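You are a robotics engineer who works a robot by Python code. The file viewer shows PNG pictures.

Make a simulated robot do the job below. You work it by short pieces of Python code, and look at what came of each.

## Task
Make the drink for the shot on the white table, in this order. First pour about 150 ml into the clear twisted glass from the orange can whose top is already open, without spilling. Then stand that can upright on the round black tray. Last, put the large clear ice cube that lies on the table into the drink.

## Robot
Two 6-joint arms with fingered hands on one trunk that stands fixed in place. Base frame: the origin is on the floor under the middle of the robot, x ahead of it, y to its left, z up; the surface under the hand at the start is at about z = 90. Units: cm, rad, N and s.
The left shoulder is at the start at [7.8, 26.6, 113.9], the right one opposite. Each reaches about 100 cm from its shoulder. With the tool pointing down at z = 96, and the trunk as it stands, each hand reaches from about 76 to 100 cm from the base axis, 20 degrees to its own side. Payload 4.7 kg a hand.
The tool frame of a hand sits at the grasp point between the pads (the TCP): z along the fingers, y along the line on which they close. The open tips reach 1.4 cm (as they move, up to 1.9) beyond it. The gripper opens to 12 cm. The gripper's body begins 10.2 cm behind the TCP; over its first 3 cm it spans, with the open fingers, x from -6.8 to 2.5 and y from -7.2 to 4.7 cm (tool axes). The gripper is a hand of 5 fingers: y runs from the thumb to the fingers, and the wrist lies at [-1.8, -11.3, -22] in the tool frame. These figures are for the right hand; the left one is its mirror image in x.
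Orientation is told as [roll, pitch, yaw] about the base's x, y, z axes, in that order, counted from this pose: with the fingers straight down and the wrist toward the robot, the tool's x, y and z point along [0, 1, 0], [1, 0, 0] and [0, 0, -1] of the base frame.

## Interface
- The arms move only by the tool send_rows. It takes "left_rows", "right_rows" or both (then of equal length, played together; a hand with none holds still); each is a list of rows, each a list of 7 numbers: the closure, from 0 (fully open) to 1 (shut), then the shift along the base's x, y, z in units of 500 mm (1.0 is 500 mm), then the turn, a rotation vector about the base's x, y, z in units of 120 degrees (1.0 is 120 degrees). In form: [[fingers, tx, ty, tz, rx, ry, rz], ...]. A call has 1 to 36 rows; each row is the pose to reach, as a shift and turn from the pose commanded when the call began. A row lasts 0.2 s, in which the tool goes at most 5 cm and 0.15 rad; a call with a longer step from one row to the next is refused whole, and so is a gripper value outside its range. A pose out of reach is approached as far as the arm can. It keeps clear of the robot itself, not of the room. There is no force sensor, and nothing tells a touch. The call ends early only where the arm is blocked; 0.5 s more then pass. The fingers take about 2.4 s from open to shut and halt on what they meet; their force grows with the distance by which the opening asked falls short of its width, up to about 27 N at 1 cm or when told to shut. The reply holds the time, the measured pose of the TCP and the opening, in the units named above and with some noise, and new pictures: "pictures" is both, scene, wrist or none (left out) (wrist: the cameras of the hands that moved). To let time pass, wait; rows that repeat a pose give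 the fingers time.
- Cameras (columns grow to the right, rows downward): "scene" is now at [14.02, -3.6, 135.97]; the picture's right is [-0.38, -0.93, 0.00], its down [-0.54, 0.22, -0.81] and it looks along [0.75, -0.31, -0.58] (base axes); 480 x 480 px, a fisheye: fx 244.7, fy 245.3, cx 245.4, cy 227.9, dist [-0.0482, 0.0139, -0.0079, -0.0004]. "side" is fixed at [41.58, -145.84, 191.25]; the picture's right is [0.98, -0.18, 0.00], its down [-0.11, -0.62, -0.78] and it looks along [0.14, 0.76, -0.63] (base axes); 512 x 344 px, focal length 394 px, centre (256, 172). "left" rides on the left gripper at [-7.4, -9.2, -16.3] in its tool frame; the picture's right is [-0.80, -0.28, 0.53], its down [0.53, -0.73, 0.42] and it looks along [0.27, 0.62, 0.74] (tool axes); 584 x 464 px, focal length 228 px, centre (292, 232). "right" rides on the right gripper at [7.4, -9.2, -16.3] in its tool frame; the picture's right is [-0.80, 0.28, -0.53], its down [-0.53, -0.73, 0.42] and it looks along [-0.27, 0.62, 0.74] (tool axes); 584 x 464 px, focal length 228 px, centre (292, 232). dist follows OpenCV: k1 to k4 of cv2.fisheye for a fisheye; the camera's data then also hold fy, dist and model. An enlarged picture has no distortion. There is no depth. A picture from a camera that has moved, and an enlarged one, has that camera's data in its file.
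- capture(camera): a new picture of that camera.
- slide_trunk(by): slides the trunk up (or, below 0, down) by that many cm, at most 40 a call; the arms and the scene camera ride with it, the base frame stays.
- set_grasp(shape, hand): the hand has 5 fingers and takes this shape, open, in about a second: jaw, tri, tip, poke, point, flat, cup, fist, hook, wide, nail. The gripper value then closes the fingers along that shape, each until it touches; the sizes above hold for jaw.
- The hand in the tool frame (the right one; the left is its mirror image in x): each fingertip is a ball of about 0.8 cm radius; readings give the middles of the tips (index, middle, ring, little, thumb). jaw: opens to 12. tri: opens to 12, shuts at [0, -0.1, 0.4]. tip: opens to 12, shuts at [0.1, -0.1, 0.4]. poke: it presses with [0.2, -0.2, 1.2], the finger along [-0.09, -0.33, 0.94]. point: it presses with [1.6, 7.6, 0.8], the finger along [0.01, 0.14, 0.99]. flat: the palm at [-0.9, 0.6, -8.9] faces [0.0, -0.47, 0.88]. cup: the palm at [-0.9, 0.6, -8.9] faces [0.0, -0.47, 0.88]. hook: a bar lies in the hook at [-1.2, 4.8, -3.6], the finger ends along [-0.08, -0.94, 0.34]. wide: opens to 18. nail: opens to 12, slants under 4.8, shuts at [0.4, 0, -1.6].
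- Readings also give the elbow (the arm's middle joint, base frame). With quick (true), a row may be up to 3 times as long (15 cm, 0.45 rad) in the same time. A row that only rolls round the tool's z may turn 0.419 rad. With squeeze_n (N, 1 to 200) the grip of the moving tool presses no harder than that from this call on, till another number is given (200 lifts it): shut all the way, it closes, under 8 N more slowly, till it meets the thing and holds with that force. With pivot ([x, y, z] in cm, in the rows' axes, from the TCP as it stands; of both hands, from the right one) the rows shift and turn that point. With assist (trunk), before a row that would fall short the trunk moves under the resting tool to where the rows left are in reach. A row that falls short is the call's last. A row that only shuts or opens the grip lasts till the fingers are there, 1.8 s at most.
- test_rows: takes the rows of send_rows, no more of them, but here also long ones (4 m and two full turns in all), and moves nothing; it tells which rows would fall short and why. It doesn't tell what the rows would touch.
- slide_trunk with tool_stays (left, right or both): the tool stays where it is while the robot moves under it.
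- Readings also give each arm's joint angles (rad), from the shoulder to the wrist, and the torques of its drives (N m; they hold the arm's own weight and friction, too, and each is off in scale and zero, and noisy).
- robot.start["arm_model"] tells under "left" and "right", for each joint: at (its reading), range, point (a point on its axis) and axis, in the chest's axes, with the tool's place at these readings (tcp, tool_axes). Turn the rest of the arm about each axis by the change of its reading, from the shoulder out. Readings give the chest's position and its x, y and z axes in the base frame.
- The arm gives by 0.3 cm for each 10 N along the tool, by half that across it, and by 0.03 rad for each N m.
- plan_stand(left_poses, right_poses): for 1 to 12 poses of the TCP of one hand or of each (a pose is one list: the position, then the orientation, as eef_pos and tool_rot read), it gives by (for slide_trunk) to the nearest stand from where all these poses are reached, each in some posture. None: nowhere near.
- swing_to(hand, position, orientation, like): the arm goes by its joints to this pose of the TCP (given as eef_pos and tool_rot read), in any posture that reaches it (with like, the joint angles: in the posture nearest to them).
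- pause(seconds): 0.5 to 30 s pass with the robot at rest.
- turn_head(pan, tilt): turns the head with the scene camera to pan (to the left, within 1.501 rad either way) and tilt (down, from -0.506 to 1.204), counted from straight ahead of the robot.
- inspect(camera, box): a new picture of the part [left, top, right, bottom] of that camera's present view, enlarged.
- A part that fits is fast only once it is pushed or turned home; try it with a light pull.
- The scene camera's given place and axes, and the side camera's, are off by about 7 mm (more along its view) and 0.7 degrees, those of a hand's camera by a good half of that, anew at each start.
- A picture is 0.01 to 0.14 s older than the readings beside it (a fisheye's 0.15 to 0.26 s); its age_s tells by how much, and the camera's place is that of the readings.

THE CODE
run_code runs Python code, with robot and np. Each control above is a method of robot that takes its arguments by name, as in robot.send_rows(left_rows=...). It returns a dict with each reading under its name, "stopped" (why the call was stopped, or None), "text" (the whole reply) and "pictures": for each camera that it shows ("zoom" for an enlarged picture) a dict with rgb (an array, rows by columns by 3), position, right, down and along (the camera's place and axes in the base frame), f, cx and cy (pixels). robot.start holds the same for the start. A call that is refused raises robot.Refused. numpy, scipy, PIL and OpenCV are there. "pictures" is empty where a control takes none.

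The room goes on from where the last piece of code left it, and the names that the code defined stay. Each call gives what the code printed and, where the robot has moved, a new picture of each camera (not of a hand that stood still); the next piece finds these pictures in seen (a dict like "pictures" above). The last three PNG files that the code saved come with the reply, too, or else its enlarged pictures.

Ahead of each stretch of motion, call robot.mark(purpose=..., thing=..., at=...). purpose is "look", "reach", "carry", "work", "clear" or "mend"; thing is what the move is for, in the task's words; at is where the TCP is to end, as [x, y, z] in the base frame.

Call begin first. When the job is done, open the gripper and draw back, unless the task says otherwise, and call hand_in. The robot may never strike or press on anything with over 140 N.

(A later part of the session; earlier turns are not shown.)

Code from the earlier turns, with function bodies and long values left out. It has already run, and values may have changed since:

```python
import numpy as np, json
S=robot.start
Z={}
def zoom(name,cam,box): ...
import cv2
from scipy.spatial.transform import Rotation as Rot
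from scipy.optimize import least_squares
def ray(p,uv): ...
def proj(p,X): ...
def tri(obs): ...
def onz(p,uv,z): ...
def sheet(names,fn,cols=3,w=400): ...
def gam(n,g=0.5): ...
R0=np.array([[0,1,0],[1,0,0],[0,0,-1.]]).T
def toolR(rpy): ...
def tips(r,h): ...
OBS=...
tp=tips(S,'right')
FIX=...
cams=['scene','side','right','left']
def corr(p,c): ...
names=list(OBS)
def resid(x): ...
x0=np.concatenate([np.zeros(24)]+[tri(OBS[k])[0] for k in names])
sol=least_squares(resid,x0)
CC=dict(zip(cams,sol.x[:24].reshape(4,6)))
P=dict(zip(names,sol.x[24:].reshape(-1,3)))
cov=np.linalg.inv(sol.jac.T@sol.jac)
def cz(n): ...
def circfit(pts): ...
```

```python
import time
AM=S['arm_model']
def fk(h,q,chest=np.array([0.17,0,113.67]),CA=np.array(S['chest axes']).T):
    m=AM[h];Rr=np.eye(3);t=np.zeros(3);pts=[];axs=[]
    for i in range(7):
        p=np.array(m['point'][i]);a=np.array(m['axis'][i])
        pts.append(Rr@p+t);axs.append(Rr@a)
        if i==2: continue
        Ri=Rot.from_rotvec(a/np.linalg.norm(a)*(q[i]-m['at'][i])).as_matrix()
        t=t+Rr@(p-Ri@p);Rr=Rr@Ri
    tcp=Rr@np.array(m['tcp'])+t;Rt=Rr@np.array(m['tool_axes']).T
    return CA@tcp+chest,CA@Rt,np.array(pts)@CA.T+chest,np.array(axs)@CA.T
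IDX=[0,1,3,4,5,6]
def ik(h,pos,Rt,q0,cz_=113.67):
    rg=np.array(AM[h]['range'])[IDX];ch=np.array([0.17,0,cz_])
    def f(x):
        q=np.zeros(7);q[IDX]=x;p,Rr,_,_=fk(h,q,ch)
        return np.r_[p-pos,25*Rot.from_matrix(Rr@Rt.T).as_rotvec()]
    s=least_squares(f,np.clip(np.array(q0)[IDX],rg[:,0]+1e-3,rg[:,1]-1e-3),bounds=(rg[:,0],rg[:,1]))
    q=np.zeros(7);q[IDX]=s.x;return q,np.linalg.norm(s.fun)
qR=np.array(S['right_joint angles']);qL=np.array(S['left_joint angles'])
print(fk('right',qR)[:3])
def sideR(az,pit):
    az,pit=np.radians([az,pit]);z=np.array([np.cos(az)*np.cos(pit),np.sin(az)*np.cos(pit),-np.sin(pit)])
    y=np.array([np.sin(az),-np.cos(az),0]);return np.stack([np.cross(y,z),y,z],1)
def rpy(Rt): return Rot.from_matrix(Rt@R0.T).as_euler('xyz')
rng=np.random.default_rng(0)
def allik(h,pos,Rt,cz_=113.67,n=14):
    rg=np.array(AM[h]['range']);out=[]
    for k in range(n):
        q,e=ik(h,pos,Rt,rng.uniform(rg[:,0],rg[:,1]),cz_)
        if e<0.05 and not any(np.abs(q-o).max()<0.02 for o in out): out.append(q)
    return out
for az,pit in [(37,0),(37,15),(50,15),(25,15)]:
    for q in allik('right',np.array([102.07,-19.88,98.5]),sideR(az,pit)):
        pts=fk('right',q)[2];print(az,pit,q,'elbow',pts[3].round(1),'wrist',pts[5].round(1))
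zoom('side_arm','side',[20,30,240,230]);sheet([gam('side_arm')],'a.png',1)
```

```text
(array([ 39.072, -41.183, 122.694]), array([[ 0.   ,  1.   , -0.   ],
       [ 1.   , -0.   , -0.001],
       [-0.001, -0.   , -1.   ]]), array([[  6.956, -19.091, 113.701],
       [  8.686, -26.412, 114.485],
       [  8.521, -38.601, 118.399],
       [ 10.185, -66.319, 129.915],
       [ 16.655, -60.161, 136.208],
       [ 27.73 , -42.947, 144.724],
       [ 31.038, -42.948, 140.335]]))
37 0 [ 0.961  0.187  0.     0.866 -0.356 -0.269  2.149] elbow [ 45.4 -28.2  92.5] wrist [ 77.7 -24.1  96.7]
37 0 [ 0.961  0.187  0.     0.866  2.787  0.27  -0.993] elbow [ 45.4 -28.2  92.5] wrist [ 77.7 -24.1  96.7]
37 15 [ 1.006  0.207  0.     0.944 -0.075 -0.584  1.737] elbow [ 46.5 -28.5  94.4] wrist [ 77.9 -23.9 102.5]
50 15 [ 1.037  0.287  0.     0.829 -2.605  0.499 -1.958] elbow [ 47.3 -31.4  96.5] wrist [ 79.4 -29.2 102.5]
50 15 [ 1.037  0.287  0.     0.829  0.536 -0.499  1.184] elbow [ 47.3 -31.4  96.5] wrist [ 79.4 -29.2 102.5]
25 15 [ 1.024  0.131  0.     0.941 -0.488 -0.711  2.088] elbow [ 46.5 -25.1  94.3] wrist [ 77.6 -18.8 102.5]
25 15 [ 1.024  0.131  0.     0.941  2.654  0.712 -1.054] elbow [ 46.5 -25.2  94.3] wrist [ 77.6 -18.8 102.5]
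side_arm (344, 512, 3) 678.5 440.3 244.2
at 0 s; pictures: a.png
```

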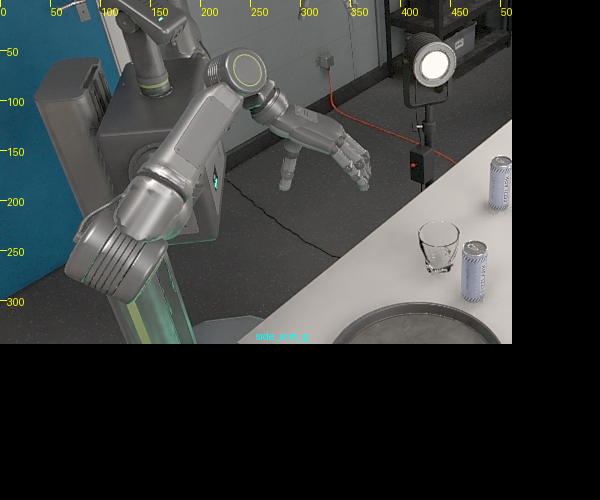

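```python
CAN=P['open'][:2].copy();GL=np.array([62.15,-31.25]);TRAY=np.array([51.9,-61.6])
OB={'B1':(P['B1'][:2],2.7,103.3),'B2':(P['B2'][:2],2.7,103.3),'closed':(P['closed'][:2],2.7,103.3),'glass':(GL,4.65,99.15),'tray':(TRAY,17.6,92.6)}
def dcyl(X,c,r,top):
    dr=np.linalg.norm(X[:,:2]-c,axis=1)-r;dz=X[:,2]-top
    return np.where((dr>0)&(dz>0),np.hypot(dr,dz),np.maximum(dr,dz))
ex=(P['nl']-P['nr'])[:2];ex/=np.linalg.norm(ex);ey=np.array([ex[1],-ex[0]])
def dtable(X):
    u=(X[:,:2]-P['nr'][:2])@ex;v=(X[:,:2]-P['nr'][:2])@ey
    d=np.stack([np.maximum(-u,u-120.1),np.maximum(-v,v-69.1),np.maximum(X[:,2]-90,87-X[:,2])],1)
    return np.linalg.norm(np.maximum(d,0),axis=1)+np.minimum(d.max(1),0)
def seg(a,b,r0,r1,n=8):
    t=np.linspace(0,1,n)[:,None];return np.c_[np.array(a)*(1-t)+np.array(b)*t,r0*(1-t)+r1*t]
def armsph(h,q,cz_):
    p,Rt,pts,ax=fk(h,q,np.array([0.17,0,cz_]))
    return np.vstack([seg(pts[1],pts[3],6.5,6),seg(pts[3]-3*ax[3],pts[3]+3*ax[3],6.2,6.2,3),seg(pts[3],pts[4],5.5,5.2,4),seg(pts[4],pts[5],5,4.8,10),seg(pts[5],pts[5]+Rt@np.array([0,.604,.797])*8,4.8,4.2,3)])
def handsph(h,w):
    # rough hand model in tool frame for opening w
    a=w/2+0.85;dz=0.6*(1-((w-6)/6)**2);L=[]
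    for x,z,kz,da in[(0.9,.4,-7.8,0),(-1.3,.5,-7.6,0),(-3.4,0,-8,0),(-5.3,-2.0,-8.6,0)]:
        mid=np.array([x,3.2+0.55*(a-1)+0.8,(z+dz+kz)/2+0.6])
        L+=[seg([x,a+.1,z+dz],mid,0.95,1.1,4),seg(mid,[x,3.4,kz],1.1,1.3,4),seg([x*0.85-0.2,3.2,kz],[x*0.5-0.9,-4,-14.5],1.6,2.4,5)]
    mid=np.array([0,-4.2-0.3*a,-5])
    L+=[seg([0,-a-.1,.3+dz],mid,1.0,1.3,4),seg(mid,[0,-4.3,-11.5],1.5,2.4,4),np.array([[7.4,-9.2,-16.3,2.5]])]
    A=np.vstack(L)
    if h=='left':A[:,0]*=-1
    return A
def clear(Sp,obs=None):
    obs=OB if obs is None else obs
    d={k:round(float((dcyl(Sp[:,:3],*v)-Sp[:,3]).min()),1) for k,v in obs.items()};d['table']=round(float((dtable(Sp[:,:3])-Sp[:,3]).min()),1);return d
def world(A,pos,Rt): return np.c_[A[:,:3]@Rt.T+pos,A[:,3]]
q0=np.array([1.0,0.2,0,0.9,-0.07,-0.58,1.74])
for pit in (15,22,30,38):
  for az in (25,37,50):
    for dz in (10,14,18,22,26):
        pos=np.r_[CAN,99.3];Rt=sideR(az,pit);q,e=ik('right',pos,Rt,q0,113.67+dz)
        if e>0.05: continue
        print(pit,az,dz,q,clear(np.vstack([armsph('right',q,113.67+dz),world(handsph('right',12),pos,Rt)])))
```

```text
15 25 10 [ 0.978  0.101  0.     0.761 -0.71  -0.533  2.325] {'B1': 0.7, 'B2': 13.6, 'closed': 6.5, 'glass': 0.1, 'tray': 13.9, 'table': 3.7}
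15 25 14 [ 0.984  0.091  0.     0.627 -0.899 -0.45   2.533] {'B1': 0.7, 'B2': 13.8, 'closed': 6.5, 'glass': 1.5, 'tray': 16.6, 'table': 3.7}
15 25 18 [ 1.036  0.083  0.     0.394 -1.282 -0.374  2.956] {'B1': 0.7, 'B2': 14.3, 'closed': 6.5, 'glass': 3.9, 'tray': 21.2, 'table': 3.7}
15 37 10 [ 0.961  0.173  0.     0.766 -0.201 -0.366  1.845] {'B1': 5.4, 'B2': 9.2, 'closed': 6.3, 'glass': -2.9, 'tray': 11.4, 'table': 3.7}
15 37 14 [ 0.967  0.16   0.     0.634 -0.347 -0.246  1.991] {'B1': 5.4, 'B2': 9.5, 'closed': 6.3, 'glass': -0.7, 'tray': 14.4, 'table': 3.7}
15 37 18 [ 1.015  0.15   0.     0.406 -1.065 -0.109  2.719] {'B1': 5.4, 'B2': 10.0, 'closed': 6.3, 'glass': 1.9, 'tray': 18.3, 'table': 3.7}
15 50 10 [ 1.012  0.25   0.     0.614  0.823 -0.292  0.848] {'B1': 10.0, 'B2': 4.8, 'closed': 5.3, 'glass': -2.0, 'tray': 11.3, 'table': 3.7}
15 50 14 [ 1.047  0.235  0.     0.416  1.374 -0.203  0.276] {'B1': 10.0, 'B2': 5.3, 'closed': 5.3, 'glass': 0.7, 'tray': 14.6, 'table': 3.7}
22 25 10 [ 1.008  0.107  0.     0.776 -0.555 -0.646  2.115] {'B1': 0.8, 'B2': 13.6, 'closed': 6.2, 'glass': 0.9, 'tray': 14.5, 'table': 4.2}
22 25 14 [ 1.006  0.096  0.     0.661 -0.671 -0.555  2.246] {'B1': 0.8, 'B2': 13.9, 'closed': 6.2, 'glass': 2.7, 'tray': 17.1, 'table': 4.2}
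22 25 18 [ 1.034  0.088  0.     0.479 -0.881 -0.451  2.486] {'B1': 0.8, 'B2': 14.5, 'closed': 6.2, 'glass': 5.0, 'tray': 21.1, 'table': 4.2}
22 37 10 [ 0.988  0.178  0.     0.788 -0.128 -0.509  1.707] {'B1': 5.3, 'B2': 9.4, 'closed': 6.0, 'glass': -1.4, 'tray': 12.0, 'table': 4.2}
22 37 14 [ 0.985  0.165  0.     0.675 -0.195 -0.397  1.771] {'B1': 5.3, 'B2': 9.8, 'closed': 6.0, 'glass': 0.8, 'tray': 14.9, 'table': 4.2}
22 37 18 [ 1.01   0.153  0.     0.501 -0.35  -0.255  1.931] {'B1': 5.3, 'B2': 10.4, 'closed': 6.0, 'glass': 3.3, 'tray': 18.8, 'table': 4.2}
22 50 10 [ 1.03   0.253  0.     0.655  0.564 -0.419  1.033] {'B1': 9.7, 'B2': 5.2, 'closed': 5.2, 'glass': -0.6, 'tray': 11.9, 'table': 4.2}
22 50 14 [ 1.044  0.239  0.     0.505  0.749 -0.303  0.827] {'B1': 9.7, 'B2': 5.8, 'closed': 5.2, 'glass': 2.3, 'tray': 15.2, 'table': 4.2}
30 25 10 [ 1.062  0.115  0.     0.748 -0.453 -0.768  1.956] {'B1': 2.0, 'B2': 13.9, 'closed': 6.0, 'glass': 2.2, 'tray': 15.9, 'table': 4.8}
30 25 14 [ 1.054  0.103  0.     0.644 -0.53  -0.674  2.047] {'B1': 2.0, 'B2': 14.4, 'closed': 6.0, 'glass': 4.3, 'tray': 18.6, 'table': 4.8}
30 25 18 [ 1.075  0.093  0.     0.479 -0.659 -0.559  2.202] {'B1': 2.0, 'B2': 15.3, 'closed': 6.0, 'glass': 7.1, 'tray': 22.4, 'table': 4.8}
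30 37 10 [ 1.036  0.181  0.     0.772 -0.101 -0.652  1.605] {'B1': 5.5, 'B2': 10.0, 'closed': 5.9, 'glass': 0.3, 'tray': 13.4, 'table': 4.8}
30 37 14 [ 1.027  0.168  0.     0.673 -0.144 -0.546  1.645] {'B1': 5.5, 'B2': 10.6, 'closed': 5.9, 'glass': 2.7, 'tray': 16.3, 'table': 4.8}
30 37 18 [ 1.042  0.156  0.     0.521 -0.218 -0.413  1.722] {'B1': 5.5, 'B2': 11.5, 'closed': 5.9, 'glass': 5.5, 'tray': 20.1, 'table': 4.8}
30 50 10 [ 1.069  0.254  0.     0.658  0.411 -0.554  1.095] {'B1': 9.6, 'B2': 6.2, 'closed': 5.1, 'glass': 1.4, 'tray': 13.3, 'table': 4.8}
30 50 14 [ 1.073  0.239  0.     0.532  0.479 -0.439  1.009] {'B1': 9.6, 'B2': 7.2, 'closed': 5.1, 'glass': 4.0, 'tray': 16.9, 'table': 4.8}
30 50 18 [ 1.152  0.225  0.     0.231  0.826 -0.25   0.642] {'B1': 9.6, 'B2': 9.1, 'closed': 5.1, 'glass': 7.4, 'tray': 21.2, 'table': 4.8}
38 25 10 [ 1.137  0.122  0.     0.664 -0.396 -0.866  1.848] {'B1': 3.5, 'B2': 14.6, 'closed': 5.8, 'glass': 4.6, 'tray': 18.2, 'table': 5.4}
38 25 14 [ 1.131  0.109  0.     0.559 -0.455 -0.769  1.923] {'B1': 3.5, 'B2': 15.5, 'closed': 5.8, 'glass': 6.8, 'tray': 21.1, 'table': 5.4}
38 25 18 [ 1.163  0.099  0.     0.366 -0.559 -0.633  2.06 ] {'B1': 3.5, 'B2': 17.0, 'closed': 5.8, 'glass': 10.3, 'tray': 25.7, 'table': 5.4}
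38 37 10 [ 1.102  0.182  0.     0.71  -0.1   -0.768  1.528] {'B1': 6.2, 'B2': 11.1, 'closed': 5.8, 'glass': 2.8, 'tray': 15.7, 'table': 5.4}
38 37 14 [ 1.092  0.168  0.     0.616 -0.135 -0.665  1.562] {'B1': 6.2, 'B2': 12.0, 'closed': 5.8, 'glass': 5.1, 'tray': 18.6, 'table': 5.4}
38 37 18 [ 1.107  0.156  0.     0.461 -0.19  -0.53   1.622] {'B1': 6.2, 'B2': 13.2, 'closed': 5.8, 'glass': 8.2, 'tray': 22.6, 'table': 5.4}
38 50 10 [ 1.127  0.25   0.     0.615  0.308 -0.666  1.101] {'B1': 9.7, 'B2': 8.0, 'closed': 5.1, 'glass': 3.7, 'tray': 15.6, 'table': 5.4}
38 50 14 [ 1.128  0.235  0.     0.497  0.336 -0.55   1.057] {'B1': 9.7, 'B2': 9.2, 'closed': 5.1, 'glass': 6.3, 'tray': 19.1, 'table': 5.4}
at 0 s; pictures: none, as the robot has not moved
```

```python
r=robot.capture(camera='side');print([k for k in r])
OB['open']=(CAN,2.7,103.3)
def check(h,poses,q,cz_,w=12,obs=None,extra=None,verbose=True,step=1):
    out=[];mins={}
    for i,(pos,Rt) in enumerate(poses):
        q,e=ik(h,pos,Rt,q,cz_);out.append(q)
        Sp=[armsph(h,q,cz_),world(handsph(h,w),pos,Rt)]
        if extra is not None: Sp.append(world(extra,pos,Rt))
        c=clear(np.vstack(Sp),obs)
        for k in c: mins[k]=min(mins.get(k,99),c[k])
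        if verbose and (i%step==0 or i==len(poses)-1 or e>0.05): print(i,pos.round(1),q.round(2),round(e,2),c)
    print('min',mins,'max dq',np.abs(np.diff(out,axis=0)).max(0) if len(out)>1 else None)
    return out
AZ,PIT=34,24
Rg=sideR(AZ,PIT);fw=np.array([np.cos(np.radians(AZ)),np.sin(np.radians(AZ)),0])
G=np.r_[CAN,98.6]
for dz in (18,20):
  for back,up in((10,10),(9,13)):
    print(dz,back,up)
    poses=[(G-fw*back*t+np.array([0,0,up*t]),Rg) for t in np.linspace(1,0,5)]
    qs=check('right',poses,q0,113.67+dz)
qpre=qs[0]
for t in np.linspace(0,1,11):
    q=qR*(1-t)+qpre*t;p,Rt,pts,_=fk('right',q,np.array([.17,0,133.67]))
    print(p.round(1),pts[3].round(1),clear(np.vstack([armsph('right',q,133.67),world(handsph('right',12),p,Rt)])))
```

```text
['stopped', 'text', 'taken', 'pictures']
18 10 10
0 [ 93.8 -25.5 108.6] [ 0.75  0.23  0.    1.32 -0.07 -0.85  1.64] 0.0 {'B1': 9.9, 'B2': 9.3, 'closed': 2.6, 'glass': 4.1, 'tray': 10.3, 'open': 9.4, 'table': 7.0}
1 [ 95.9 -24.1 106.1] [ 0.79  0.2   0.    1.18 -0.12 -0.74  1.67] 0.0 {'B1': 9.5, 'B2': 9.2, 'closed': 2.0, 'glass': 3.1, 'tray': 11.6, 'open': 6.8, 'table': 7.8}
2 [ 97.9 -22.7 103.6] [ 0.83  0.18  0.    1.02 -0.18 -0.63  1.72] 0.0 {'B1': 8.5, 'B2': 9.5, 'closed': 2.8, 'glass': 2.5, 'tray': 13.2, 'open': 4.6, 'table': 8.6}
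3 [100.  -21.3 101.1] [ 0.9   0.15  0.    0.81 -0.28 -0.5   1.82] 0.0 {'B1': 6.1, 'B2': 10.3, 'closed': 4.3, 'glass': 2.6, 'tray': 15.5, 'open': 3.5, 'table': 6.1}
4 [102.1 -19.9  98.6] [ 1.02  0.14  0.    0.49 -0.51 -0.32  2.08] 0.0 {'B1': 4.0, 'B2': 11.6, 'closed': 6.1, 'glass': 3.8, 'tray': 19.7, 'open': 3.1, 'table': 3.6}
min {'B1': 4.0, 'B2': 9.2, 'closed': 2.0, 'glass': 2.5, 'tray': 10.3, 'open': 3.1, 'table': 3.6} max dq [0.119 0.031 0.    0.323 0.234 0.182 0.258]
18 9 13
0 [ 94.6 -24.9 111.6] [ 0.8   0.24  0.    1.32 -0.06 -0.89  1.64] 0.0 {'B1': 11.8, 'B2': 10.4, 'closed': 4.6, 'glass': 5.2, 'tray': 11.4, 'open': 10.1, 'table': 8.6}
1 [ 96.5 -23.7 108.4] [ 0.82  0.21  0.    1.18 -0.11 -0.78  1.67] 0.0 {'B1': 10.6, 'B2': 10.0, 'closed': 2.7, 'glass': 4.1, 'tray': 12.4, 'open': 7.0, 'table': 8.9}
2 [ 98.3 -22.4 105.1] [ 0.86  0.18  0.    1.02 -0.17 -0.65  1.72] 0.0 {'B1': 8.9, 'B2': 10.0, 'closed': 3.0, 'glass': 3.4, 'tray': 13.7, 'open': 4.7, 'table': 9.8}
3 [100.2 -21.1 101.8] [ 0.91  0.15  0.    0.81 -0.27 -0.51  1.81] 0.0 {'B1': 6.3, 'B2': 10.5, 'closed': 4.5, 'glass': 3.0, 'tray': 15.8, 'open': 3.5, 'table': 6.9}
4 [102.1 -19.9  98.6] [ 1.02  0.14  0.    0.49 -0.51 -0.32  2.08] 0.0 {'B1': 4.0, 'B2': 11.6, 'closed': 6.1, 'glass': 3.8, 'tray': 19.7, 'open': 3.1, 'table': 3.6}
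min {'B1': 4.0, 'B2': 10.0, 'closed': 2.7, 'glass': 3.0, 'tray': 11.4, 'open': 3.1, 'table': 3.6} max dq [0.11  0.033 0.    0.328 0.242 0.194 0.265]
20 10 10
0 [ 93.8 -25.5 108.6] [ 0.74  0.22  0.    1.29 -0.08 -0.8   1.64] 0.0 {'B1': 9.9, 'B2': 9.7, 'closed': 2.6, 'glass': 5.0, 'tray': 11.6, 'open': 9.4, 'table': 8.3}
1 [ 95.9 -24.1 106.1] [ 0.78  0.19  0.    1.14 -0.14 -0.7   1.68] 0.0 {'B1': 9.5, 'B2': 9.5, 'closed': 2.0, 'glass': 4.0, 'tray': 12.9, 'open': 6.8, 'table': 9.3}
2 [ 97.9 -22.7 103.6] [ 0.83  0.17  0.    0.97 -0.21 -0.58  1.75] 0.0 {'B1': 8.5, 'B2': 9.8, 'closed': 2.8, 'glass': 3.6, 'tray': 14.7, 'open': 4.6, 'table': 8.6}
3 [100.  -21.3 101.1] [ 0.9   0.15  0.    0.75 -0.32 -0.44  1.87] 0.0 {'B1': 6.1, 'B2': 10.6, 'closed': 4.3, 'glass': 3.6, 'tray': 17.2, 'open': 3.5, 'table': 6.1}
4 [102.1 -19.9  98.6] [ 1.07  0.13  0.    0.31 -0.8  -0.22  2.39] 0.0 {'B1': 4.0, 'B2': 12.2, 'closed': 6.1, 'glass': 5.5, 'tray': 21.8, 'open': 3.1, 'table': 3.6}
min {'B1': 4.0, 'B2': 9.5, 'closed': 2.0, 'glass': 3.6, 'tray': 11.6, 'open': 3.1, 'table': 3.6} max dq [0.168 0.03  0.    0.435 0.479 0.22  0.518]
20 9 13
0 [ 94.6 -24.9 111.6] [ 0.78  0.23  0.    1.29 -0.07 -0.85  1.64] 0.0 {'B1': 11.8, 'B2': 11.0, 'closed': 4.6, 'glass': 6.1, 'tray': 12.6, 'open': 10.1, 'table': 9.9}
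1 [ 96.5 -23.7 108.4] [ 0.81  0.2   0.    1.15 -0.13 -0.73  1.68] 0.0 {'B1': 10.6, 'B2': 10.4, 'closed': 2.7, 'glass': 5.1, 'tray': 13.6, 'open': 7.0, 'table': 10.4}
2 [ 98.3 -22.4 105.1] [ 0.85  0.17  0.    0.98 -0.2  -0.6   1.74] 0.0 {'B1': 8.9, 'B2': 10.4, 'closed': 3.0, 'glass': 4.4, 'tray': 15.1, 'open': 4.7, 'table': 10.1}
3 [100.2 -21.1 101.8] [ 0.91  0.15  0.    0.75 -0.31 -0.45  1.86] 0.0 {'B1': 6.3, 'B2': 10.8, 'closed': 4.5, 'glass': 4.1, 'tray': 17.4, 'open': 3.5, 'table': 6.9}
4 [102.1 -19.9  98.6] [ 1.07  0.13  0.    0.31 -0.8  -0.22  2.39] 0.0 {'B1': 4.0, 'B2': 12.2, 'closed': 6.1, 'glass': 5.5, 'tray': 21.8, 'open': 3.1, 'table': 3.6}
min {'B1': 4.0, 'B2': 10.4, 'closed': 2.7, 'glass': 4.1, 'tray': 12.6, 'open': 3.1, 'table': 3.6} max dq [0.161 0.032 0.    0.441 0.49  0.233 0.528]
[ 39.1 -41.2 142.7] [ 10.2 -66.3 149.9] {'B1': 56.9, 'B2': 42.2, 'closed': 61.2, 'glass': 44.4, 'tray': 48.7, 'open': 68.1, 'table': 42.7}
[ 43.6 -32.3 146. ] [ 15.6 -67.2 145.4] {'B1': 53.1, 'B2': 42.3, 'closed': 58.9, 'glass': 44.1, 'tray': 47.2, 'open': 64.4, 'table': 42.4}
[ 47.3 -27.  153. ] [ 20.8 -67.  140.6] {'B1': 52.7, 'B2': 45.2, 'closed': 59.7, 'glass': 46.7, 'tray': 41.2, 'open': 63.9, 'table': 41.0}
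[ 51.8 -26.8 160.8] [ 25.7 -65.7 135.6] {'B1': 54.7, 'B2': 46.4, 'closed': 62.1, 'glass': 49.2, 'tray': 35.3, 'open': 65.0, 'table': 37.7}
[ 58.3 -30.9 165.9] [ 30.  -63.3 130.5] {'B1': 58.6, 'B2': 39.4, 'closed': 63.6, 'glass': 42.2, 'tray': 29.7, 'open': 66.8, 'table': 32.3}
[ 66.7 -36.9 166.1] [ 33.8 -59.9 125.5] {'B1': 58.6, 'B2': 32.7, 'closed': 54.1, 'glass': 35.2, 'tray': 24.7, 'open': 62.6, 'table': 27.3}
[ 75.9 -41.7 160.7] [ 36.8 -55.6 120.7] {'B1': 48.1, 'B2': 26.6, 'closed': 44.0, 'glass': 28.2, 'tray': 20.1, 'open': 52.0, 'table': 22.7}
[ 84.4 -43.3 150.7] [ 39.1 -50.5 116.4] {'B1': 39.1, 'B2': 20.8, 'closed': 37.5, 'glass': 21.8, 'tray': 16.0, 'open': 43.9, 'table': 18.6}
[ 90.9 -40.7 138.2] [ 40.5 -44.7 112.5] {'B1': 32.9, 'B2': 14.8, 'closed': 27.4, 'glass': 16.3, 'tray': 12.9, 'open': 34.0, 'table': 14.9}
[ 94.5 -34.3 124.8] [ 41.1 -38.4 109.3] {'B1': 24.2, 'B2': 10.9, 'closed': 17.6, 'glass': 10.4, 'tray': 12.3, 'open': 19.7, 'table': 12.0}
[ 94.6 -24.9 111.6] [ 40.9 -31.8 106.8] {'B1': 11.8, 'B2': 11.0, 'closed': 4.6, 'glass': 6.1, 'tray': 12.6, 'open': 10.1, 'table': 9.9}
at 0 s; pictures: none, as the robot has not moved
```

```python
print('studio cam',tri([(cz('scene_all'),(296,163)),(cz('right_cans'),(530,228))]))
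def dev(qa,qb,cz_,h='right',show=False):
    ch=np.array([.17,0,cz_]);a=fk(h,qa,ch)[0];b=fk(h,qb,ch)[0];d=(b-a)/np.linalg.norm(b-a);m=0;L=0;last=a;mins={}
    for t in np.linspace(0,1,21):
        q=qa*(1-t)+qb*t;p,Rt,_,_=fk(h,q,ch);v=p-a;m=max(m,np.linalg.norm(v-d*(v@d)));L+=np.linalg.norm(p-last);last=p
        c=clear(np.vstack([armsph(h,q,cz_),world(handsph(h,12),p,Rt)]))
        for k in c: mins[k]=min(mins.get(k,99),c[k])
        if show and t*20%2==0: print(p.round(1))
    return round(m,1),round(L,1),mins
CZ=133.67
q=qR.copy()
for d in np.linspace(0,20,11): q,e=ik('right',np.array(S['right_eef_pos']),R0,q,113.67+d)
qRs=q;print('right stays',q,e)
q=qL.copy()
for d in np.linspace(0,20,11): q,e=ik('left',np.array(S['left_eef_pos']),R0,q,113.67+d)
qLs=q;print('left stays',q,e)
for back,up in((9,13),(12,16),(15,20)):
    qp,e=ik('right',G-fw*back+[0,0,up],Rg,q0,CZ)
    print(back,up,qp,dev(qR,qp,CZ),dev(qRs,qp,CZ))
def mkrows(poses,p0,Rr0,grip):
    grip=np.broadcast_to(grip,(len(poses),))
    return [[float(g)]+list(map(float,(p-p0)/50))+list(map(float,Rot.from_matrix(Rt@Rr0.T).as_rotvec()/np.radians(120))) for (p,Rt),g in zip(poses,grip)]
t=robot.test_rows(right_rows=mkrows([(G-fw*9+[0,0,13],Rg)],np.array(S['right_eef_pos']),R0,0));print(t['text'])
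print(robot.plan_stand(right_poses=[list(map(float,np.r_[G,rpy(Rg)]))])['text'])
```

```text
studio cam (array([137.16, -46.83,  95.5 ]), [0.26, 0.26])
right stays [ 0.209  1.961  0.     2.513 -1.697  1.09  -2.039] 2.8154092244412587
left stays [-0.037  2.223  0.     2.463  1.269 -0.698  1.262] 3.5323067094737384e-12
9 13 [ 0.784  0.229  0.     1.291 -0.073 -0.849  1.641] (np.float64(34.5), np.float64(120.1), {'B1': 11.8, 'B2': 10.3, 'closed': 4.6, 'glass': 6.1, 'tray': 12.1, 'open': 10.1, 'table': 9.9}) (np.float64(34.5), np.float64(111.1), {'B1': 11.8, 'B2': 9.5, 'closed': 4.6, 'glass': 6.1, 'tray': 9.5, 'open': 10.1, 'table': 9.8})
12 16 [ 0.756  0.272  0.     1.437 -0.019 -0.965  1.622] (np.float64(33.6), np.float64(117.1), {'B1': 13.5, 'B2': 11.6, 'closed': 7.1, 'glass': 7.5, 'tray': 11.3, 'open': 13.9, 'table': 9.3}) (np.float64(33.7), np.float64(108.8), {'B1': 13.5, 'B2': 11.0, 'closed': 7.1, 'glass': 7.5, 'tray': 9.3, 'open': 13.9, 'table': 9.3})
15 20 [ 0.75   0.33   0.     1.57   0.04  -1.094  1.619] (np.float64(33.2), np.float64(114.5), {'B1': 16.8, 'B2': 12.9, 'closed': 11.2, 'glass': 9.7, 'tray': 11.0, 'open': 18.5, 'table': 9.8}) (np.float64(33.3), np.float64(106.9), {'B1': 16.8, 'B2': 12.9, 'closed': 11.2, 'glass': 9.7, 'tray': 9.5, 'open': 18.5, 'table': 9.8})
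right hand would fall short: row 1 (row 1: joint 4 at its end (1 is at the shoulder); short by 8.6 cm and 0.227 rad; another posture of the arm reaches the last pose; with assist the robot looks for a place from which the rows are in reach)
right fingertips at the last pose, as now bent (base frame): [[98.9, -30.1, 112.2], [98.3, -30.5, 110.3], [97.3, -31.3, 108.7], [94.9, -32.6, 107.9], [90.9, -18.9, 111.6]]
by: 0.0
at 0 s; pictures: scene, side
```

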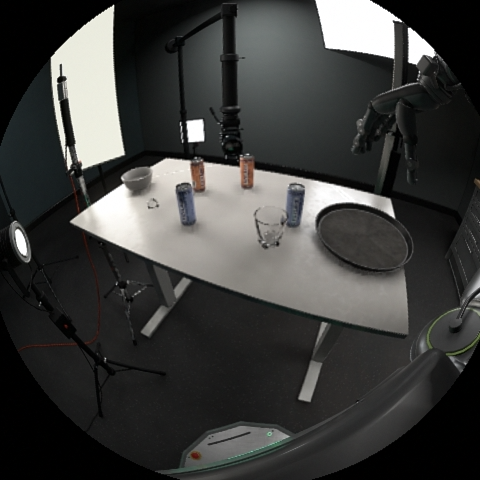

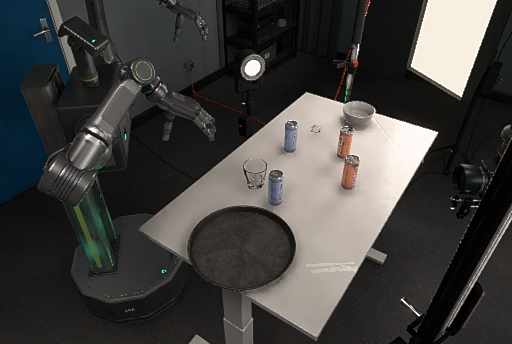

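```python
def Rz(a): return Rot.from_euler('z',a,degrees=True).as_matrix()
def Ry(a): return Rot.from_euler('y',a,degrees=True).as_matrix()
HOLE=-4.0
# hand in can frame (origin: middle of can bottom, x toward hole, z along axis)
def setgrasp(canxyz,Rcan,tcp,Rt):
    global Rch,pch
    Rch=Rcan.T@Rt;pch=Rcan.T@(tcp-canxyz)
setgrasp(np.r_[CAN,90],Rz(HOLE),G,Rg)
LIP=np.array([2.55,0,13.3])
def hand_from_can(c,Rc): return c+Rc@pch,Rc@Rch
def can_from_lip(L,psi,th):
    Rc=Rz(psi)@Ry(th);return L-Rc@LIP,Rc
def canpts():
    a=np.linspace(0,2*np.pi,24,endpoint=False)
    return np.array([[2.67*np.cos(t),2.67*np.sin(t),z,0] for t in a for z in np.linspace(0,13.3,20)])
CP=canpts()
def pourpose(psi,th,u,v):
    d=Rz(psi)[:,0];return can_from_lip(np.r_[GL,99.15+v]-d*u,psi,th)
OB2={k:v for k,v in OB.items() if k!='open'}
def occl(cam,Sp,target):
    d=target-cam;L=np.linalg.norm(d);d/=L;v=Sp[:,:3]-cam;t=np.clip(v@d,0,L)
    return round(float((np.linalg.norm(v-np.outer(t,d),axis=1)-Sp[:,3]).min()),1)
for psi in (0,20,40,60):
    q=np.array([0,0.5,0,2.0,0,-1.2,1.6]);print('psi',psi)
    for th in (0,15,25,35,45,60,75,85):
        for v in np.arange(1,16,0.25):
            c,Rc=pourpose(psi,th,2.0 if th>10 else 6,v);p,Rt=hand_from_can(c,Rc)
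            Sp=np.vstack([world(handsph('right',5.3),p,Rt),world(CP,c,Rc)])
            cl=clear(Sp,OB2)
            if cl['glass']>=1.2 and cl['table']>1.5:break
        q,e=ik('right',p,Rt,q,CZ);A=armsph('right',q,CZ);al=np.vstack([A,Sp]);ca=clear(al,OB2)
        print(th,v,p.round(1),q.round(2),round(e,2),'elb',fk('right',q,np.array([.17,0,CZ]))[2][3].round(0),{k:ca[k] for k in('B2','glass','tray','table')},'occ scene',occl(np.array([14,-3.6,156.]),al,np.r_[GL,96]),'side',occl(np.array([41.6,-145.8,191.2]),al,np.r_[GL,96]))
```

```text
psi 0
0 7.5 [ 53.6 -31.2 102. ] [-0.18  0.34  0.    2.39  0.1  -0.96  1.59] 0.0 elb [  2. -41.  94.] {'B2': 9.7, 'glass': 1.2, 'tray': 6.8, 'table': 3.4} occ scene 1.6 side 4.6
15 14.0 [ 56.5 -31.2 109.3] [ 0.18  0.56  0.    2.49  0.31 -1.63  1.78] 0.0 elb [ 18. -49.  99.] {'B2': 9.1, 'glass': 1.3, 'tray': 13.2, 'table': 0.9} occ scene 1.0 side 5.2
25 8.75 [ 55.9 -31.2 104.7] [ 0.19  0.52  0.    2.42  0.36 -1.74  1.74] 0.0 elb [ 18. -47.  98.] {'B2': 7.5, 'glass': 1.2, 'tray': 10.0, 'table': 0.4} occ scene 0.0 side 3.6
35 6.75 [ 55.4 -31.2 103.5] [ 0.27  0.53  0.    2.37  0.46 -1.92  1.76] 0.0 elb [ 22. -48.  99.] {'B2': 7.4, 'glass': 1.2, 'tray': 9.3, 'table': 1.5} occ scene 0.6 side 3.0
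45 5.75 [ 55.  -31.2 103.4] [ 0.33  0.59  0.    2.29  0.62 -2.01  1.81] 1.25 elb [ 24. -49. 101.] {'B2': 7.6, 'glass': 1.3, 'tray': 9.4, 'table': 3.5} occ scene 0.7 side 2.9
60 4.75 [ 54.8 -31.2 103.8] [ 0.37  0.7   0.    2.15  0.9  -2.01  1.88] 4.74 elb [ 25. -53. 105.] {'B2': 7.8, 'glass': 1.4, 'tray': 8.9, 'table': 6.7} occ scene 0.4 side 3.0
75 3.25 [ 55.  -31.2 103.6] [ 0.39  0.75  0.    2.01  1.09 -2.01  1.9 ] 8.48 elb [ 25. -54. 106.] {'B2': 7.4, 'glass': 1.3, 'tray': 9.4, 'table': 8.3} occ scene 0.1 side 2.9
85 2.0 [ 55.2 -31.2 103.3] [ 0.39  0.76  0.    1.93  1.18 -2.01  1.91] 11.19 elb [ 26. -55. 107.] {'B2': 6.4, 'glass': 1.2, 'tray': 9.5, 'table': 8.7} occ scene -0.2 side 2.4
psi 20
0 7.5 [ 54.1 -34.2 102. ] [-0.18  0.74  0.    2.19  0.69 -0.62  1.39] 0.0 elb [  3. -55. 102.] {'B2': 6.8, 'glass': 1.2, 'tray': 5.5, 'table': 3.4} occ scene 3.9 side 2.2
15 14.0 [ 56.8 -33.2 109.3] [ 0.11  0.9   0.    2.31  0.78 -1.15  1.64] 0.0 elb [ 14. -60. 108.] {'B2': 6.6, 'glass': 1.3, 'tray': 11.4, 'table': 10.3} occ scene 3.1 side 2.1
25 8.75 [ 56.2 -33.4 104.7] [ 0.14  0.82  0.    2.26  0.8  -1.36  1.56] 0.0 elb [ 16. -58. 105.] {'B2': 5.2, 'glass': 1.2, 'tray': 8.2, 'table': 5.8} occ scene 2.9 side 1.0
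35 6.75 [ 55.8 -33.6 103.5] [ 0.23  0.78  0.    2.22  0.84 -1.6   1.54] 0.0 elb [ 19. -56. 105.] {'B2': 5.0, 'glass': 1.2, 'tray': 7.3, 'table': 4.9} occ scene 2.8 side 1.0
45 5.75 [ 55.5 -33.7 103.4] [ 0.34  0.73  0.    2.16  0.87 -1.84  1.53] 0.0 elb [ 24. -54. 105.] {'B2': 5.1, 'glass': 1.3, 'tray': 7.3, 'table': 5.4} occ scene 2.8 side 0.7
60 4.75 [ 55.2 -33.8 103.8] [ 0.42  0.73  0.    2.05  0.95 -2.01  1.51] 2.75 elb [ 27. -54. 106.] {'B2': 5.2, 'glass': 1.4, 'tray': 8.2, 'table': 7.1} occ scene 2.7 side 0.7
75 3.25 [ 55.4 -33.7 103.6] [ 0.42  0.76  0.    1.94  1.04 -2.01  1.48] 8.03 elb [ 27. -54. 107.] {'B2': 4.8, 'glass': 1.3, 'tray': 9.3, 'table': 8.8} occ scene 2.3 side 0.4
85 2.0 [ 55.7 -33.6 103.3] [ 0.42  0.76  0.    1.88  1.07 -2.01  1.47] 11.68 elb [ 26. -55. 107.] {'B2': 4.1, 'glass': 1.2, 'tray': 9.4, 'table': 9.2} occ scene 1.7 side 0.2
psi 40
0 7.5 [ 55.6 -36.7 102. ] [-0.06  0.89  0.    1.89  1.63 -0.64  0.53] 0.0 elb [  8. -60. 107.] {'B2': 3.6, 'glass': 1.2, 'tray': 4.9, 'table': 3.4} occ scene 5.4 side -0.6
15 14.0 [ 57.8 -34.9 109.3] [ 0.16  1.    0.    2.03  1.32 -0.99  1.07] 0.0 elb [ 16. -62. 112.] {'B2': 3.9, 'glass': 1.3, 'tray': 10.3, 'table': 10.3} occ scene 4.8 side -0.1
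25 8.75 [ 57.3 -35.3 104.7] [ 0.2   0.92  0.    2.01  1.22 -1.22  1.08] 0.0 elb [ 17. -60. 109.] {'B2': 2.7, 'glass': 1.2, 'tray': 6.3, 'table': 5.8} occ scene 4.6 side -0.9
35 6.75 [ 57.  -35.6 103.5] [ 0.28  0.87  0.    1.99  1.14 -1.46  1.11] 0.0 elb [ 21. -59. 108.] {'B2': 2.8, 'glass': 1.2, 'tray': 5.1, 'table': 4.9} occ scene 4.4 side -1.0
45 5.75 [ 56.7 -35.8 103.4] [ 0.38  0.81  0.    1.97  1.07 -1.73  1.13] 0.0 elb [ 24. -56. 108.] {'B2': 2.8, 'glass': 1.3, 'tray': 5.0, 'table': 5.4} occ scene 4.3 side -0.9
60 4.75 [ 56.5 -36.  103.8] [ 0.49  0.73  0.    1.91  0.98 -2.01  1.1 ] 1.63 elb [ 29. -53. 108.] {'B2': 2.8, 'glass': 1.4, 'tray': 5.7, 'table': 7.1} occ scene 4.1 side -0.9
75 3.25 [ 56.6 -35.9 103.6] [ 0.48  0.74  0.    1.85  0.96 -2.01  1.05] 7.66 elb [ 29. -54. 108.] {'B2': 2.4, 'glass': 1.3, 'tray': 6.9, 'table': 8.8} occ scene 3.2 side -0.8
85 2.0 [ 56.9 -35.7 103.3] [ 0.47  0.72  0.    1.8   0.92 -2.01  1.01] 11.65 elb [ 29. -53. 107.] {'B2': 2.2, 'glass': 1.2, 'tray': 7.8, 'table': 9.2} occ scene 2.5 side -0.8
psi 60
0 7.5 [ 57.9 -38.7 102. ] [ 0.18  0.86  0.    1.51  1.98 -1.1   0.08] 0.0 elb [ 17. -59. 107.] {'B2': -0.1, 'glass': 1.2, 'tray': 3.5, 'table': 3.4} occ scene 5.9 side -0.1
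15 14.0 [ 59.3 -36.2 109.3] [ 0.33  0.94  0.    1.72  1.68 -1.24  0.54] 0.0 elb [ 22. -60. 112.] {'B2': 1.9, 'glass': 1.3, 'tray': 9.9, 'table': 10.3} occ scene 5.9 side 0.1
25 8.75 [ 59.  -36.7 104.7] [ 0.35  0.88  0.    1.71  1.49 -1.39  0.57] 0.0 elb [ 23. -59. 110.] {'B2': -0.8, 'glass': 1.2, 'tray': 5.8, 'table': 5.8} occ scene 5.9 side -1.2
35 6.75 [ 58.8 -37.1 103.5] [ 0.41  0.84  0.    1.73  1.33 -1.56  0.64] 0.0 elb [ 25. -57. 109.] {'B2': -0.4, 'glass': 1.2, 'tray': 4.6, 'table': 4.9} occ scene 5.7 side -0.4
45 5.75 [ 58.6 -37.4 103.4] [ 0.48  0.79  0.    1.74  1.19 -1.77  0.69] 0.0 elb [ 28. -55. 109.] {'B2': -0.1, 'glass': 1.3, 'tray': 4.1, 'table': 5.4} occ scene 5.5 side 0.1
60 4.75 [ 58.5 -37.6 103.8] [ 0.56  0.71  0.    1.74  0.98 -2.01  0.68] 1.46 elb [ 32. -52. 109.] {'B2': 0.1, 'glass': 1.4, 'tray': 4.8, 'table': 7.1} occ scene 4.9 side -0.6
75 3.25 [ 58.6 -37.5 103.6] [ 0.55  0.69  0.    1.74  0.86 -2.01  0.62] 7.23 elb [ 31. -51. 108.] {'B2': 0.1, 'glass': 1.3, 'tray': 6.2, 'table': 8.8} occ scene 4.0 side -0.5
85 2.0 [ 58.7 -37.2 103.3] [ 0.55  0.64  0.    1.7   0.71 -2.01  0.53] 10.88 elb [ 32. -50. 107.] {'B2': 0.0, 'glass': 1.2, 'tray': 7.3, 'table': 9.2} occ scene 3.3 side 0.0
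at 0 s; pictures: none, as the robot has not moved
```

```python
CA=np.array(S['chest axes']).T
_M={h:(np.array(AM[h]['point']),np.array([np.array(a)/(np.linalg.norm(a) or 1) for a in AM[h]['axis']]),np.array(AM[h]['at']),np.array(AM[h]['tcp']),Rot.from_matrix(np.array(AM[h]['tool_axes']).T).as_matrix(),np.array(AM[h]['range'])) for h in AM}
def fk(h,q,chest=np.array([0.17,0,113.67])):
    Pp,Aa,at,tc,ta,_=_M[h];Rr=np.eye(3);t=np.zeros(3);pts=np.zeros((7,3));axs=np.zeros((7,3))
    for i in range(7):
        pts[i]=Rr@Pp[i]+t;axs[i]=Rr@Aa[i]
        if i==2: continue
        Ri=cv2.Rodrigues(Aa[i]*(q[i]-at[i]))[0];t=t+Rr@(Pp[i]-Ri@Pp[i]);Rr=Rr@Ri
    return CA@(Rr@tc+t)+chest,CA@Rr@ta,pts@CA.T+chest,axs@CA.T
def ik(h,pos,Rt,q0,cz_=113.67,lim=True):
    rg=_M[h][5];ch=np.array([0.17,0,cz_]);q=np.array(q0,float)
    for it in range(40):
        p,Rr,pts,ax=fk(h,q,ch);e=np.r_[pos-p,25*cv2.Rodrigues(Rt@Rr.T)[0].ravel()];n=np.linalg.norm(e)
        if n<0.005:break
        J=np.r_[np.cross(ax[IDX],p-pts[IDX]).T,25*ax[IDX].T]
        d=np.linalg.solve(J.T@J+(0.05+0.3*n)*np.eye(6),J.T@e);d*=min(1,0.5/np.abs(d).max())
        q[IDX]+=d
        if lim:q=np.clip(q,rg[:,0],rg[:,1])
    return q,n
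t0=time.time()
H53=handsph('right',5.3);H12=handsph('right',12)
print('grasp options')
for az in (-5,5,15,22,28,34,45,55):
    s=''
    for pit in (5,12,18,24,32,40):
        best=None
        for dz in (14,16,18,20,22):
            Rt=sideR(az,pit);q,e=ik('right',G,Rt,[1,.15,0,.5,-.5,-.4,2.1],113.67+dz)
            if e>0.05 or q[3]<0.25: continue
            c=clear(np.vstack([armsph('right',q,113.67+dz),world(H12,G,Rt)]),OB2)
            m=min(c.values());k=min(c,key=c.get)
            if best is None or m>best[0]:best=(m,k,dz)
        s+=f' p{pit}:{best}'
    print(az,s)
print(time.time()-t0)
print('J6 at 80 deg tilt')
for az,pit in((34,24),(34,18),(28,18),(22,24),(22,18),(10,35),(45,20),(55,20)):
  for dl in (0,20):
    setgrasp(np.r_[CAN,90],Rz(HOLE+dl),G,sideR(az,pit))
    for cz_ in (133.67,145.5):
        s=''
        for psi in (-60,-30,0,30,60,90,120,150):
            c,Rc=pourpose(psi,80,2,3);p,Rt=hand_from_can(c,Rc)
            q,e=ik('right',p,Rt,[0.3,0.6,0,1.9,0.8,-1.8,1.5-np.radians(psi)],cz_,lim=False);s+=f' {q[5]:.2f}'+('*' if e>.05 else '')
        print(az,pit,dl,cz_,s)
```

```text
grasp options
-5  p5:None p12:None p18:None p24:None p32:None p40:None
5  p5:None p12:None p18:None p24:None p32:None p40:None
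15  p5:None p12:None p18:(-3.3, 'B1', 14) p24:(-2.0, 'B1', 14) p32:(-0.1, 'B1', 14) p40:None
22  p5:None p12:(-0.3, 'B1', 14) p18:(-0.6, 'B1', 14) p24:(-0.3, 'B1', 14) p32:(1.1, 'B1', 14) p40:(2.9, 'B1', 14)
28  p5:None p12:(1.3, 'glass', 16) p18:(1.7, 'B1', 16) p24:(1.8, 'B1', 14) p32:(2.7, 'B1', 14) p40:(3.9, 'B1', 14)
34  p5:None p12:(0.0, 'glass', 16) p18:(2.5, 'glass', 18) p24:(3.6, 'table', 18) p32:(4.2, 'table', 16) p40:(4.9, 'table', 14)
45  p5:None p12:(-1.1, 'glass', 14) p18:(1.4, 'glass', 16) p24:(3.6, 'table', 18) p32:(4.2, 'table', 16) p40:(4.9, 'table', 14)
55  p5:None p12:None p18:None p24:None p32:(4.2, 'table', 14) p40:(4.9, 'table', 14)
5.767438888549805
J6 at 80 deg tilt
34 24 0 133.67  -2.52 -2.55 -2.55 -2.50 -2.40 -2.29 -2.20 -2.16
34 24 0 145.5  -2.31 -2.35 -2.34 -2.27 -2.16 -2.05 -1.96 -1.92
34 24 20 133.67  -2.76 -2.83 -2.72 -2.54 -2.33 -2.12 -1.97 -1.93
34 24 20 145.5  -2.54 -2.55 -2.44 -2.25 -2.05 -1.86 -1.74 -1.72
34 18 0 133.67  -2.55 -2.54 -2.49 -2.43 -2.35 -2.27 -2.20 -2.18
34 18 0 145.5  -2.31 -2.32 -2.28 -2.21 -2.12 -2.04 -1.97 -1.95
34 18 20 133.67  -2.78 -2.80 -2.69 -2.51 -2.28 -2.08 -1.96 -1.95
34 18 20 145.5  -2.53 -2.52 -2.39 -2.22 -2.02 -1.84 -1.74 -1.76
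28 18 0 133.67  -2.63 -2.65 -2.59 -2.47 -2.33 -2.22 -2.14 -2.13
28 18 0 145.5  -2.39 -2.41 -2.34 -2.23 -2.10 -1.99 -1.92 -1.91
28 18 20 133.67  -2.83 -2.81 -2.66 -2.48 -2.25 -2.01 -1.86 -1.86
28 18 20 145.5  -2.58 -2.54 -2.37 -2.18 -1.96 -1.76 -1.65 -1.67
22 24 0 133.67  -2.68 -2.75 -2.70 -2.55 -2.36 -2.19 -2.08 -2.04
22 24 0 145.5  -2.46 -2.50 -2.43 -2.28 -2.11 -1.95 -1.84 -1.82
22 24 20 133.67  -2.85 -2.84 -2.63 -2.43 -2.24 -1.98 -1.77 -1.71
22 24 20 145.5  -2.61 -2.59 -2.38 -2.14 -1.92 -1.70 -1.54 -1.54
22 18 0 133.67  -2.71 -2.74 -2.66 -2.50 -2.31 -2.16 -2.07 -2.06
22 18 0 145.5  -2.46 -2.47 -2.38 -2.23 -2.07 -1.93 -1.85 -1.85
22 18 20 133.67  -2.87 -2.79 -2.59 -2.42 -2.21 -1.93 -1.75 -1.75
22 18 20 145.5  -2.61 -2.54 -2.33 -2.11 -1.90 -1.67 -1.54 -1.58
10 35 0 133.67  -2.74 -2.88 -2.74 -2.52 -2.31 -2.10 -1.91 -1.79
10 35 0 145.5  -2.55 -2.62 -2.48 -2.25 -2.02 -1.81 -1.65 -1.58
10 35 20 133.67  -2.87 -2.88 -2.54 -2.22 -2.02 -1.85 -1.56 -1.39
10 35 20 145.5  -2.63 -2.65 -2.37 -2.01 -1.72 -1.50 -1.29 -1.22
45 20 0 133.67  -2.35 -2.31 -2.33 -2.39 -2.40 -2.34 -2.27 -2.23
45 20 0 145.5  -2.13 -2.14 -2.17 -2.20 -2.18 -2.10 -2.03 -1.99
45 20 20 133.67  -2.66 -2.70 -2.64 -2.50 -2.34 -2.20 -2.11 -2.09
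45 20 20 145.5  -2.43 -2.45 -2.38 -2.25 -2.10 -1.97 -1.88 -1.87
55 20 0 133.67  -2.14 -2.07 -2.17 -2.35 -2.43 -2.38 -2.30 -2.25
55 20 0 145.5  -1.93 -1.94 -2.05 -2.17 -2.20 -2.13 -2.04 -1.99
55 20 20 133.67  -2.52 -2.53 -2.50 -2.45 -2.37 -2.28 -2.21 -2.18
55 20 20 145.5  -2.30 -2.32 -2.29 -2.23 -2.14 -2.05 -1.97 -1.95
at 0 s; pictures: none, as the robot has not moved
```

```python
AZ,PIT=32,24;Rg=sideR(AZ,PIT)
for dl in (20,30,40,50):
    setgrasp(np.r_[CAN,90],Rz(HOLE+dl),G,Rg)
    for th in (25,45,65,78,86):
        s=''
        for psi in (30,45,60,75,90):
            for v in np.arange(1.5,16,0.25):
                c,Rc=pourpose(psi,th,2.0,v);p,Rt=hand_from_can(c,Rc)
                Sp=np.vstack([world(H53,p,Rt),world(CP,c,Rc)])
                if (dcyl(Sp[:,:3],*OB['glass'])-Sp[:,3]).min()>=1.2:break
            q,e=ik('right',p,Rt,[0.3,0.6,0,1.9,0.8,-1.8,1.5-np.radians(psi)],145.7,lim=False)
            cl=clear(np.vstack([Sp,armsph('right',q,145.7)]),OB2)
            s+=f' | psi{psi} v{v} J6 {q[5]:.2f} B2 {cl["B2"]}'
        print(dl,th,s)
```

```text
20 25  | psi30 v9.0 J6 -1.27 B2 5.5 | psi45 v9.0 J6 -1.11 B2 3.4 | psi60 v9.0 J6 -1.06 B2 1.1 | psi75 v9.0 J6 -1.16 B2 -0.9 | psi90 v9.0 J6 -1.34 B2 -2.2
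20 45  | psi30 v4.75 J6 -1.70 B2 4.6 | psi45 v4.75 J6 -1.56 B2 2.5 | psi60 v4.75 J6 -1.45 B2 0.6 | psi75 v4.75 J6 -1.42 B2 -1.5 | psi90 v4.75 J6 -1.46 B2 -2.5
20 65  | psi30 v2.75 J6 -2.05 B2 4.4 | psi45 v2.75 J6 -1.94 B2 2.3 | psi60 v2.75 J6 -1.83 B2 0.5 | psi75 v2.75 J6 -1.74 B2 -1.0 | psi90 v2.75 J6 -1.68 B2 -2.5
20 78  | psi30 v2.0 J6 -2.19 B2 4.1 | psi45 v2.0 J6 -2.09 B2 2.2 | psi60 v2.0 J6 -1.98 B2 0.6 | psi75 v2.0 J6 -1.88 B2 -0.6 | psi90 v2.0 J6 -1.79 B2 -1.8
20 86  | psi30 v1.75 J6 -2.25 B2 3.9 | psi45 v1.75 J6 -2.14 B2 2.2 | psi60 v1.75 J6 -2.03 B2 0.8 | psi75 v1.75 J6 -1.93 B2 -0.3 | psi90 v1.75 J6 -1.83 B2 -1.5
30 25  | psi30 v9.0 J6 -1.33 B2 6.0 | psi45 v9.0 J6 -1.16 B2 4.2 | psi60 v9.0 J6 -1.02 B2 2.0 | psi75 v9.0 J6 -1.02 B2 -0.4 | psi90 v9.0 J6 -1.16 B2 -1.9
30 45  | psi30 v4.75 J6 -1.70 B2 5.4 | psi45 v4.75 J6 -1.56 B2 3.2 | psi60 v4.75 J6 -1.41 B2 1.2 | psi75 v4.75 J6 -1.32 B2 -0.7 | psi90 v4.75 J6 -1.31 B2 -2.4
30 65  | psi30 v2.75 J6 -1.98 B2 4.9 | psi45 v2.75 J6 -1.88 B2 2.8 | psi60 v2.75 J6 -1.76 B2 1.2 | psi75 v2.75 J6 -1.64 B2 -0.5 | psi90 v2.75 J6 -1.54 B2 -1.9
30 78  | psi30 v2.0 J6 -2.09 B2 4.5 | psi45 v2.0 J6 -1.99 B2 2.7 | psi60 v2.0 J6 -1.88 B2 1.4 | psi75 v2.0 J6 -1.77 B2 -0.2 | psi90 v2.0 J6 -1.66 B2 -1.8
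30 86  | psi30 v1.75 J6 -2.14 B2 4.3 | psi45 v1.75 J6 -2.02 B2 2.7 | psi60 v1.75 J6 -1.91 B2 1.7 | psi75 v1.75 J6 -1.80 B2 0.3 | psi90 v1.75 J6 -1.69 B2 -0.9
40 25  | psi30 v9.0 J6 -1.34 B2 6.1 | psi45 v9.0 J6 -1.21 B2 4.6 | psi60 v9.0 J6 -1.03 B2 2.5 | psi75 v9.0 J6 -0.93 B2 0.3 | psi90 v9.0 J6 -0.99 B2 -1.6
40 45  | psi30 v4.75 J6 -1.63 B2 6.1 | psi45 v4.75 J6 -1.53 B2 3.9 | psi60 v4.75 J6 -1.38 B2 1.9 | psi75 v4.75 J6 -1.23 B2 -0.3 | psi90 v4.75 J6 -1.17 B2 -2.3
40 65  | psi30 v2.75 J6 -1.86 B2 5.6 | psi45 v2.75 J6 -1.76 B2 3.6 | psi60 v2.75 J6 -1.65 B2 1.8 | psi75 v2.75 J6 -1.52 B2 -0.1 | psi90 v2.75 J6 -1.39 B2 -1.8
40 78  | psi30 v2.0 J6 -1.95 B2 5.2 | psi45 v2.0 J6 -1.83 B2 3.4 | psi60 v2.0 J6 -1.73 B2 2.0 | psi75 v2.0 J6 -1.62 B2 0.3 | psi90 v2.0 J6 -1.50 B2 -1.2
40 86  | psi30 v1.75 J6 -1.99 B2 5.0 | psi45 v1.75 J6 -1.85 B2 3.4 | psi60 v1.75 J6 -1.73 B2 2.2 | psi75 v1.75 J6 -1.63 B2 0.6 | psi90 v1.75 J6 -1.52 B2 -0.5
50 25  | psi30 v9.0 J6 -1.29 B2 6.4 | psi45 v9.0 J6 -1.21 B2 4.7 | psi60 v9.0 J6 -1.05 B2 3.0 | psi75 v9.0 J6 -0.89 B2 0.9 | psi90 v9.0 J6 -0.86 B2 -0.9
50 45  | psi30 v4.75 J6 -1.51 B2 6.5 | psi45 v4.75 J6 -1.44 B2 4.4 | psi60 v4.75 J6 -1.32 B2 2.4 | psi75 v4.75 J6 -1.16 B2 0.3 | psi90 v4.75 J6 -1.04 B2 -1.9
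50 65  | psi30 v2.75 J6 -1.69 B2 6.3 | psi45 v2.75 J6 -1.59 B2 4.3 | psi60 v2.75 J6 -1.50 B2 2.4 | psi75 v2.75 J6 -1.38 B2 0.4 | psi90 v2.75 J6 -1.23 B2 -1.6
50 78  | psi30 v2.0 J6 -1.78 B2 6.0 | psi45 v2.0 J6 -1.64 B2 4.1 | psi60 v2.0 J6 -1.53 B2 2.4 | psi75 v2.0 J6 -1.43 B2 0.7 | psi90 v2.0 J6 -1.31 B2 -0.8
50 86  | psi30 v1.75 J6 -1.82 B2 5.7 | psi45 v1.75 J6 -1.65 B2 4.1 | psi60 v1.75 J6 -1.53 B2 2.5 | psi75 v1.75 J6 -1.42 B2 0.9 | psi90 v1.75 J6 -1.32 B2 -0.5
at 0 s; pictures: none, as the robot has not moved
```

```python
fw=np.array([np.cos(np.radians(AZ)),np.sin(np.radians(AZ)),0])
PRE=G-fw*11+[0,0,16]
CZ=113.67+19
qs=check('right',[(G+(PRE-G)*t,Rg) for t in np.linspace(1,0,5)],q0,CZ)
LOG=[]
def st(r,show=True):
    global last
    last=r;LOG.append({k:v for k,v in r.items() if k not in('pictures','text')})
    if show: print({k:r[k] for k in r if k in('stopped','time_s','chest position') or (k.startswith('right') and k!='right_shape')})
    return r
robot.mark(purpose='reach',thing='open orange can',at=[float(v) for v in PRE])
r=st(robot.slide_trunk(by=19))
try:
    r=st(robot.swing_to(hand='right',position=[float(v) for v in PRE],orientation=[float(v) for v in rpy(Rg)],like=[float(v) for v in qs[0]]))
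    print(r['text'])
except robot.Refused as e: print('refused',e)
```

```text
0 [ 92.7 -25.7 114.6] [ 0.78  0.25  0.    1.42 -0.09 -0.99  1.66] 0.0 {'B1': 13.4, 'B2': 12.0, 'closed': 7.3, 'glass': 6.8, 'tray': 11.6, 'open': 13.2, 'table': 9.0}
1 [ 95.1 -24.2 110.6] [ 0.8   0.2   0.    1.27 -0.15 -0.86  1.69] 0.0 {'B1': 11.2, 'B2': 11.3, 'closed': 4.3, 'glass': 5.3, 'tray': 12.6, 'open': 9.1, 'table': 9.1}
2 [ 97.4 -22.8 106.6] [ 0.83  0.17  0.    1.09 -0.22 -0.71  1.75] 0.0 {'B1': 9.6, 'B2': 10.9, 'closed': 2.8, 'glass': 4.3, 'tray': 14.0, 'open': 5.5, 'table': 10.0}
3 [ 99.7 -21.3 102.6] [ 0.89  0.14  0.    0.85 -0.34 -0.54  1.88] 0.0 {'B1': 6.2, 'B2': 11.2, 'closed': 4.2, 'glass': 3.7, 'tray': 16.2, 'open': 3.6, 'table': 7.6}
4 [102.1 -19.9  98.6] [ 1.04  0.12  0.    0.42 -0.7  -0.31  2.28] 0.0 {'B1': 3.2, 'B2': 12.5, 'closed': 6.1, 'glass': 4.7, 'tray': 21.0, 'open': 3.1, 'table': 3.6}
min {'B1': 3.2, 'B2': 10.9, 'closed': 2.8, 'glass': 3.7, 'tray': 11.6, 'open': 3.1, 'table': 3.6} max dq [0.146 0.042 0.    0.427 0.365 0.235 0.406]
{'stopped': None, 'time_s': 3.0, 'right_eef_pos': [39.56, -41.41, 141.44], 'right_tool_rot': [0.001, 0.004, 0.0], 'right_width': 11.98, 'right_fingertips': [[0.72, 6.8, 0.38], [-1.2, 6.81, 0.54], [-3.31, 6.91, 0.0], [-5.05, 6.76, -2.18], [0.02, -6.92, 0.25]], 'right_joint angles': [0.892, 1.878, 0.0, 2.25, -1.239, 1.587, -2.25], 'right_joint torques': [7.79, 16.37, 0.07, -6.2, -0.76, -1.11, 0.1], 'right_elbow': [10.43, -66.58, 148.81], 'chest position': [0.26, -0.06, 132.67]}
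refused it found no way there; nothing moved
at 3 s; pictures: scene, right, left, side
```

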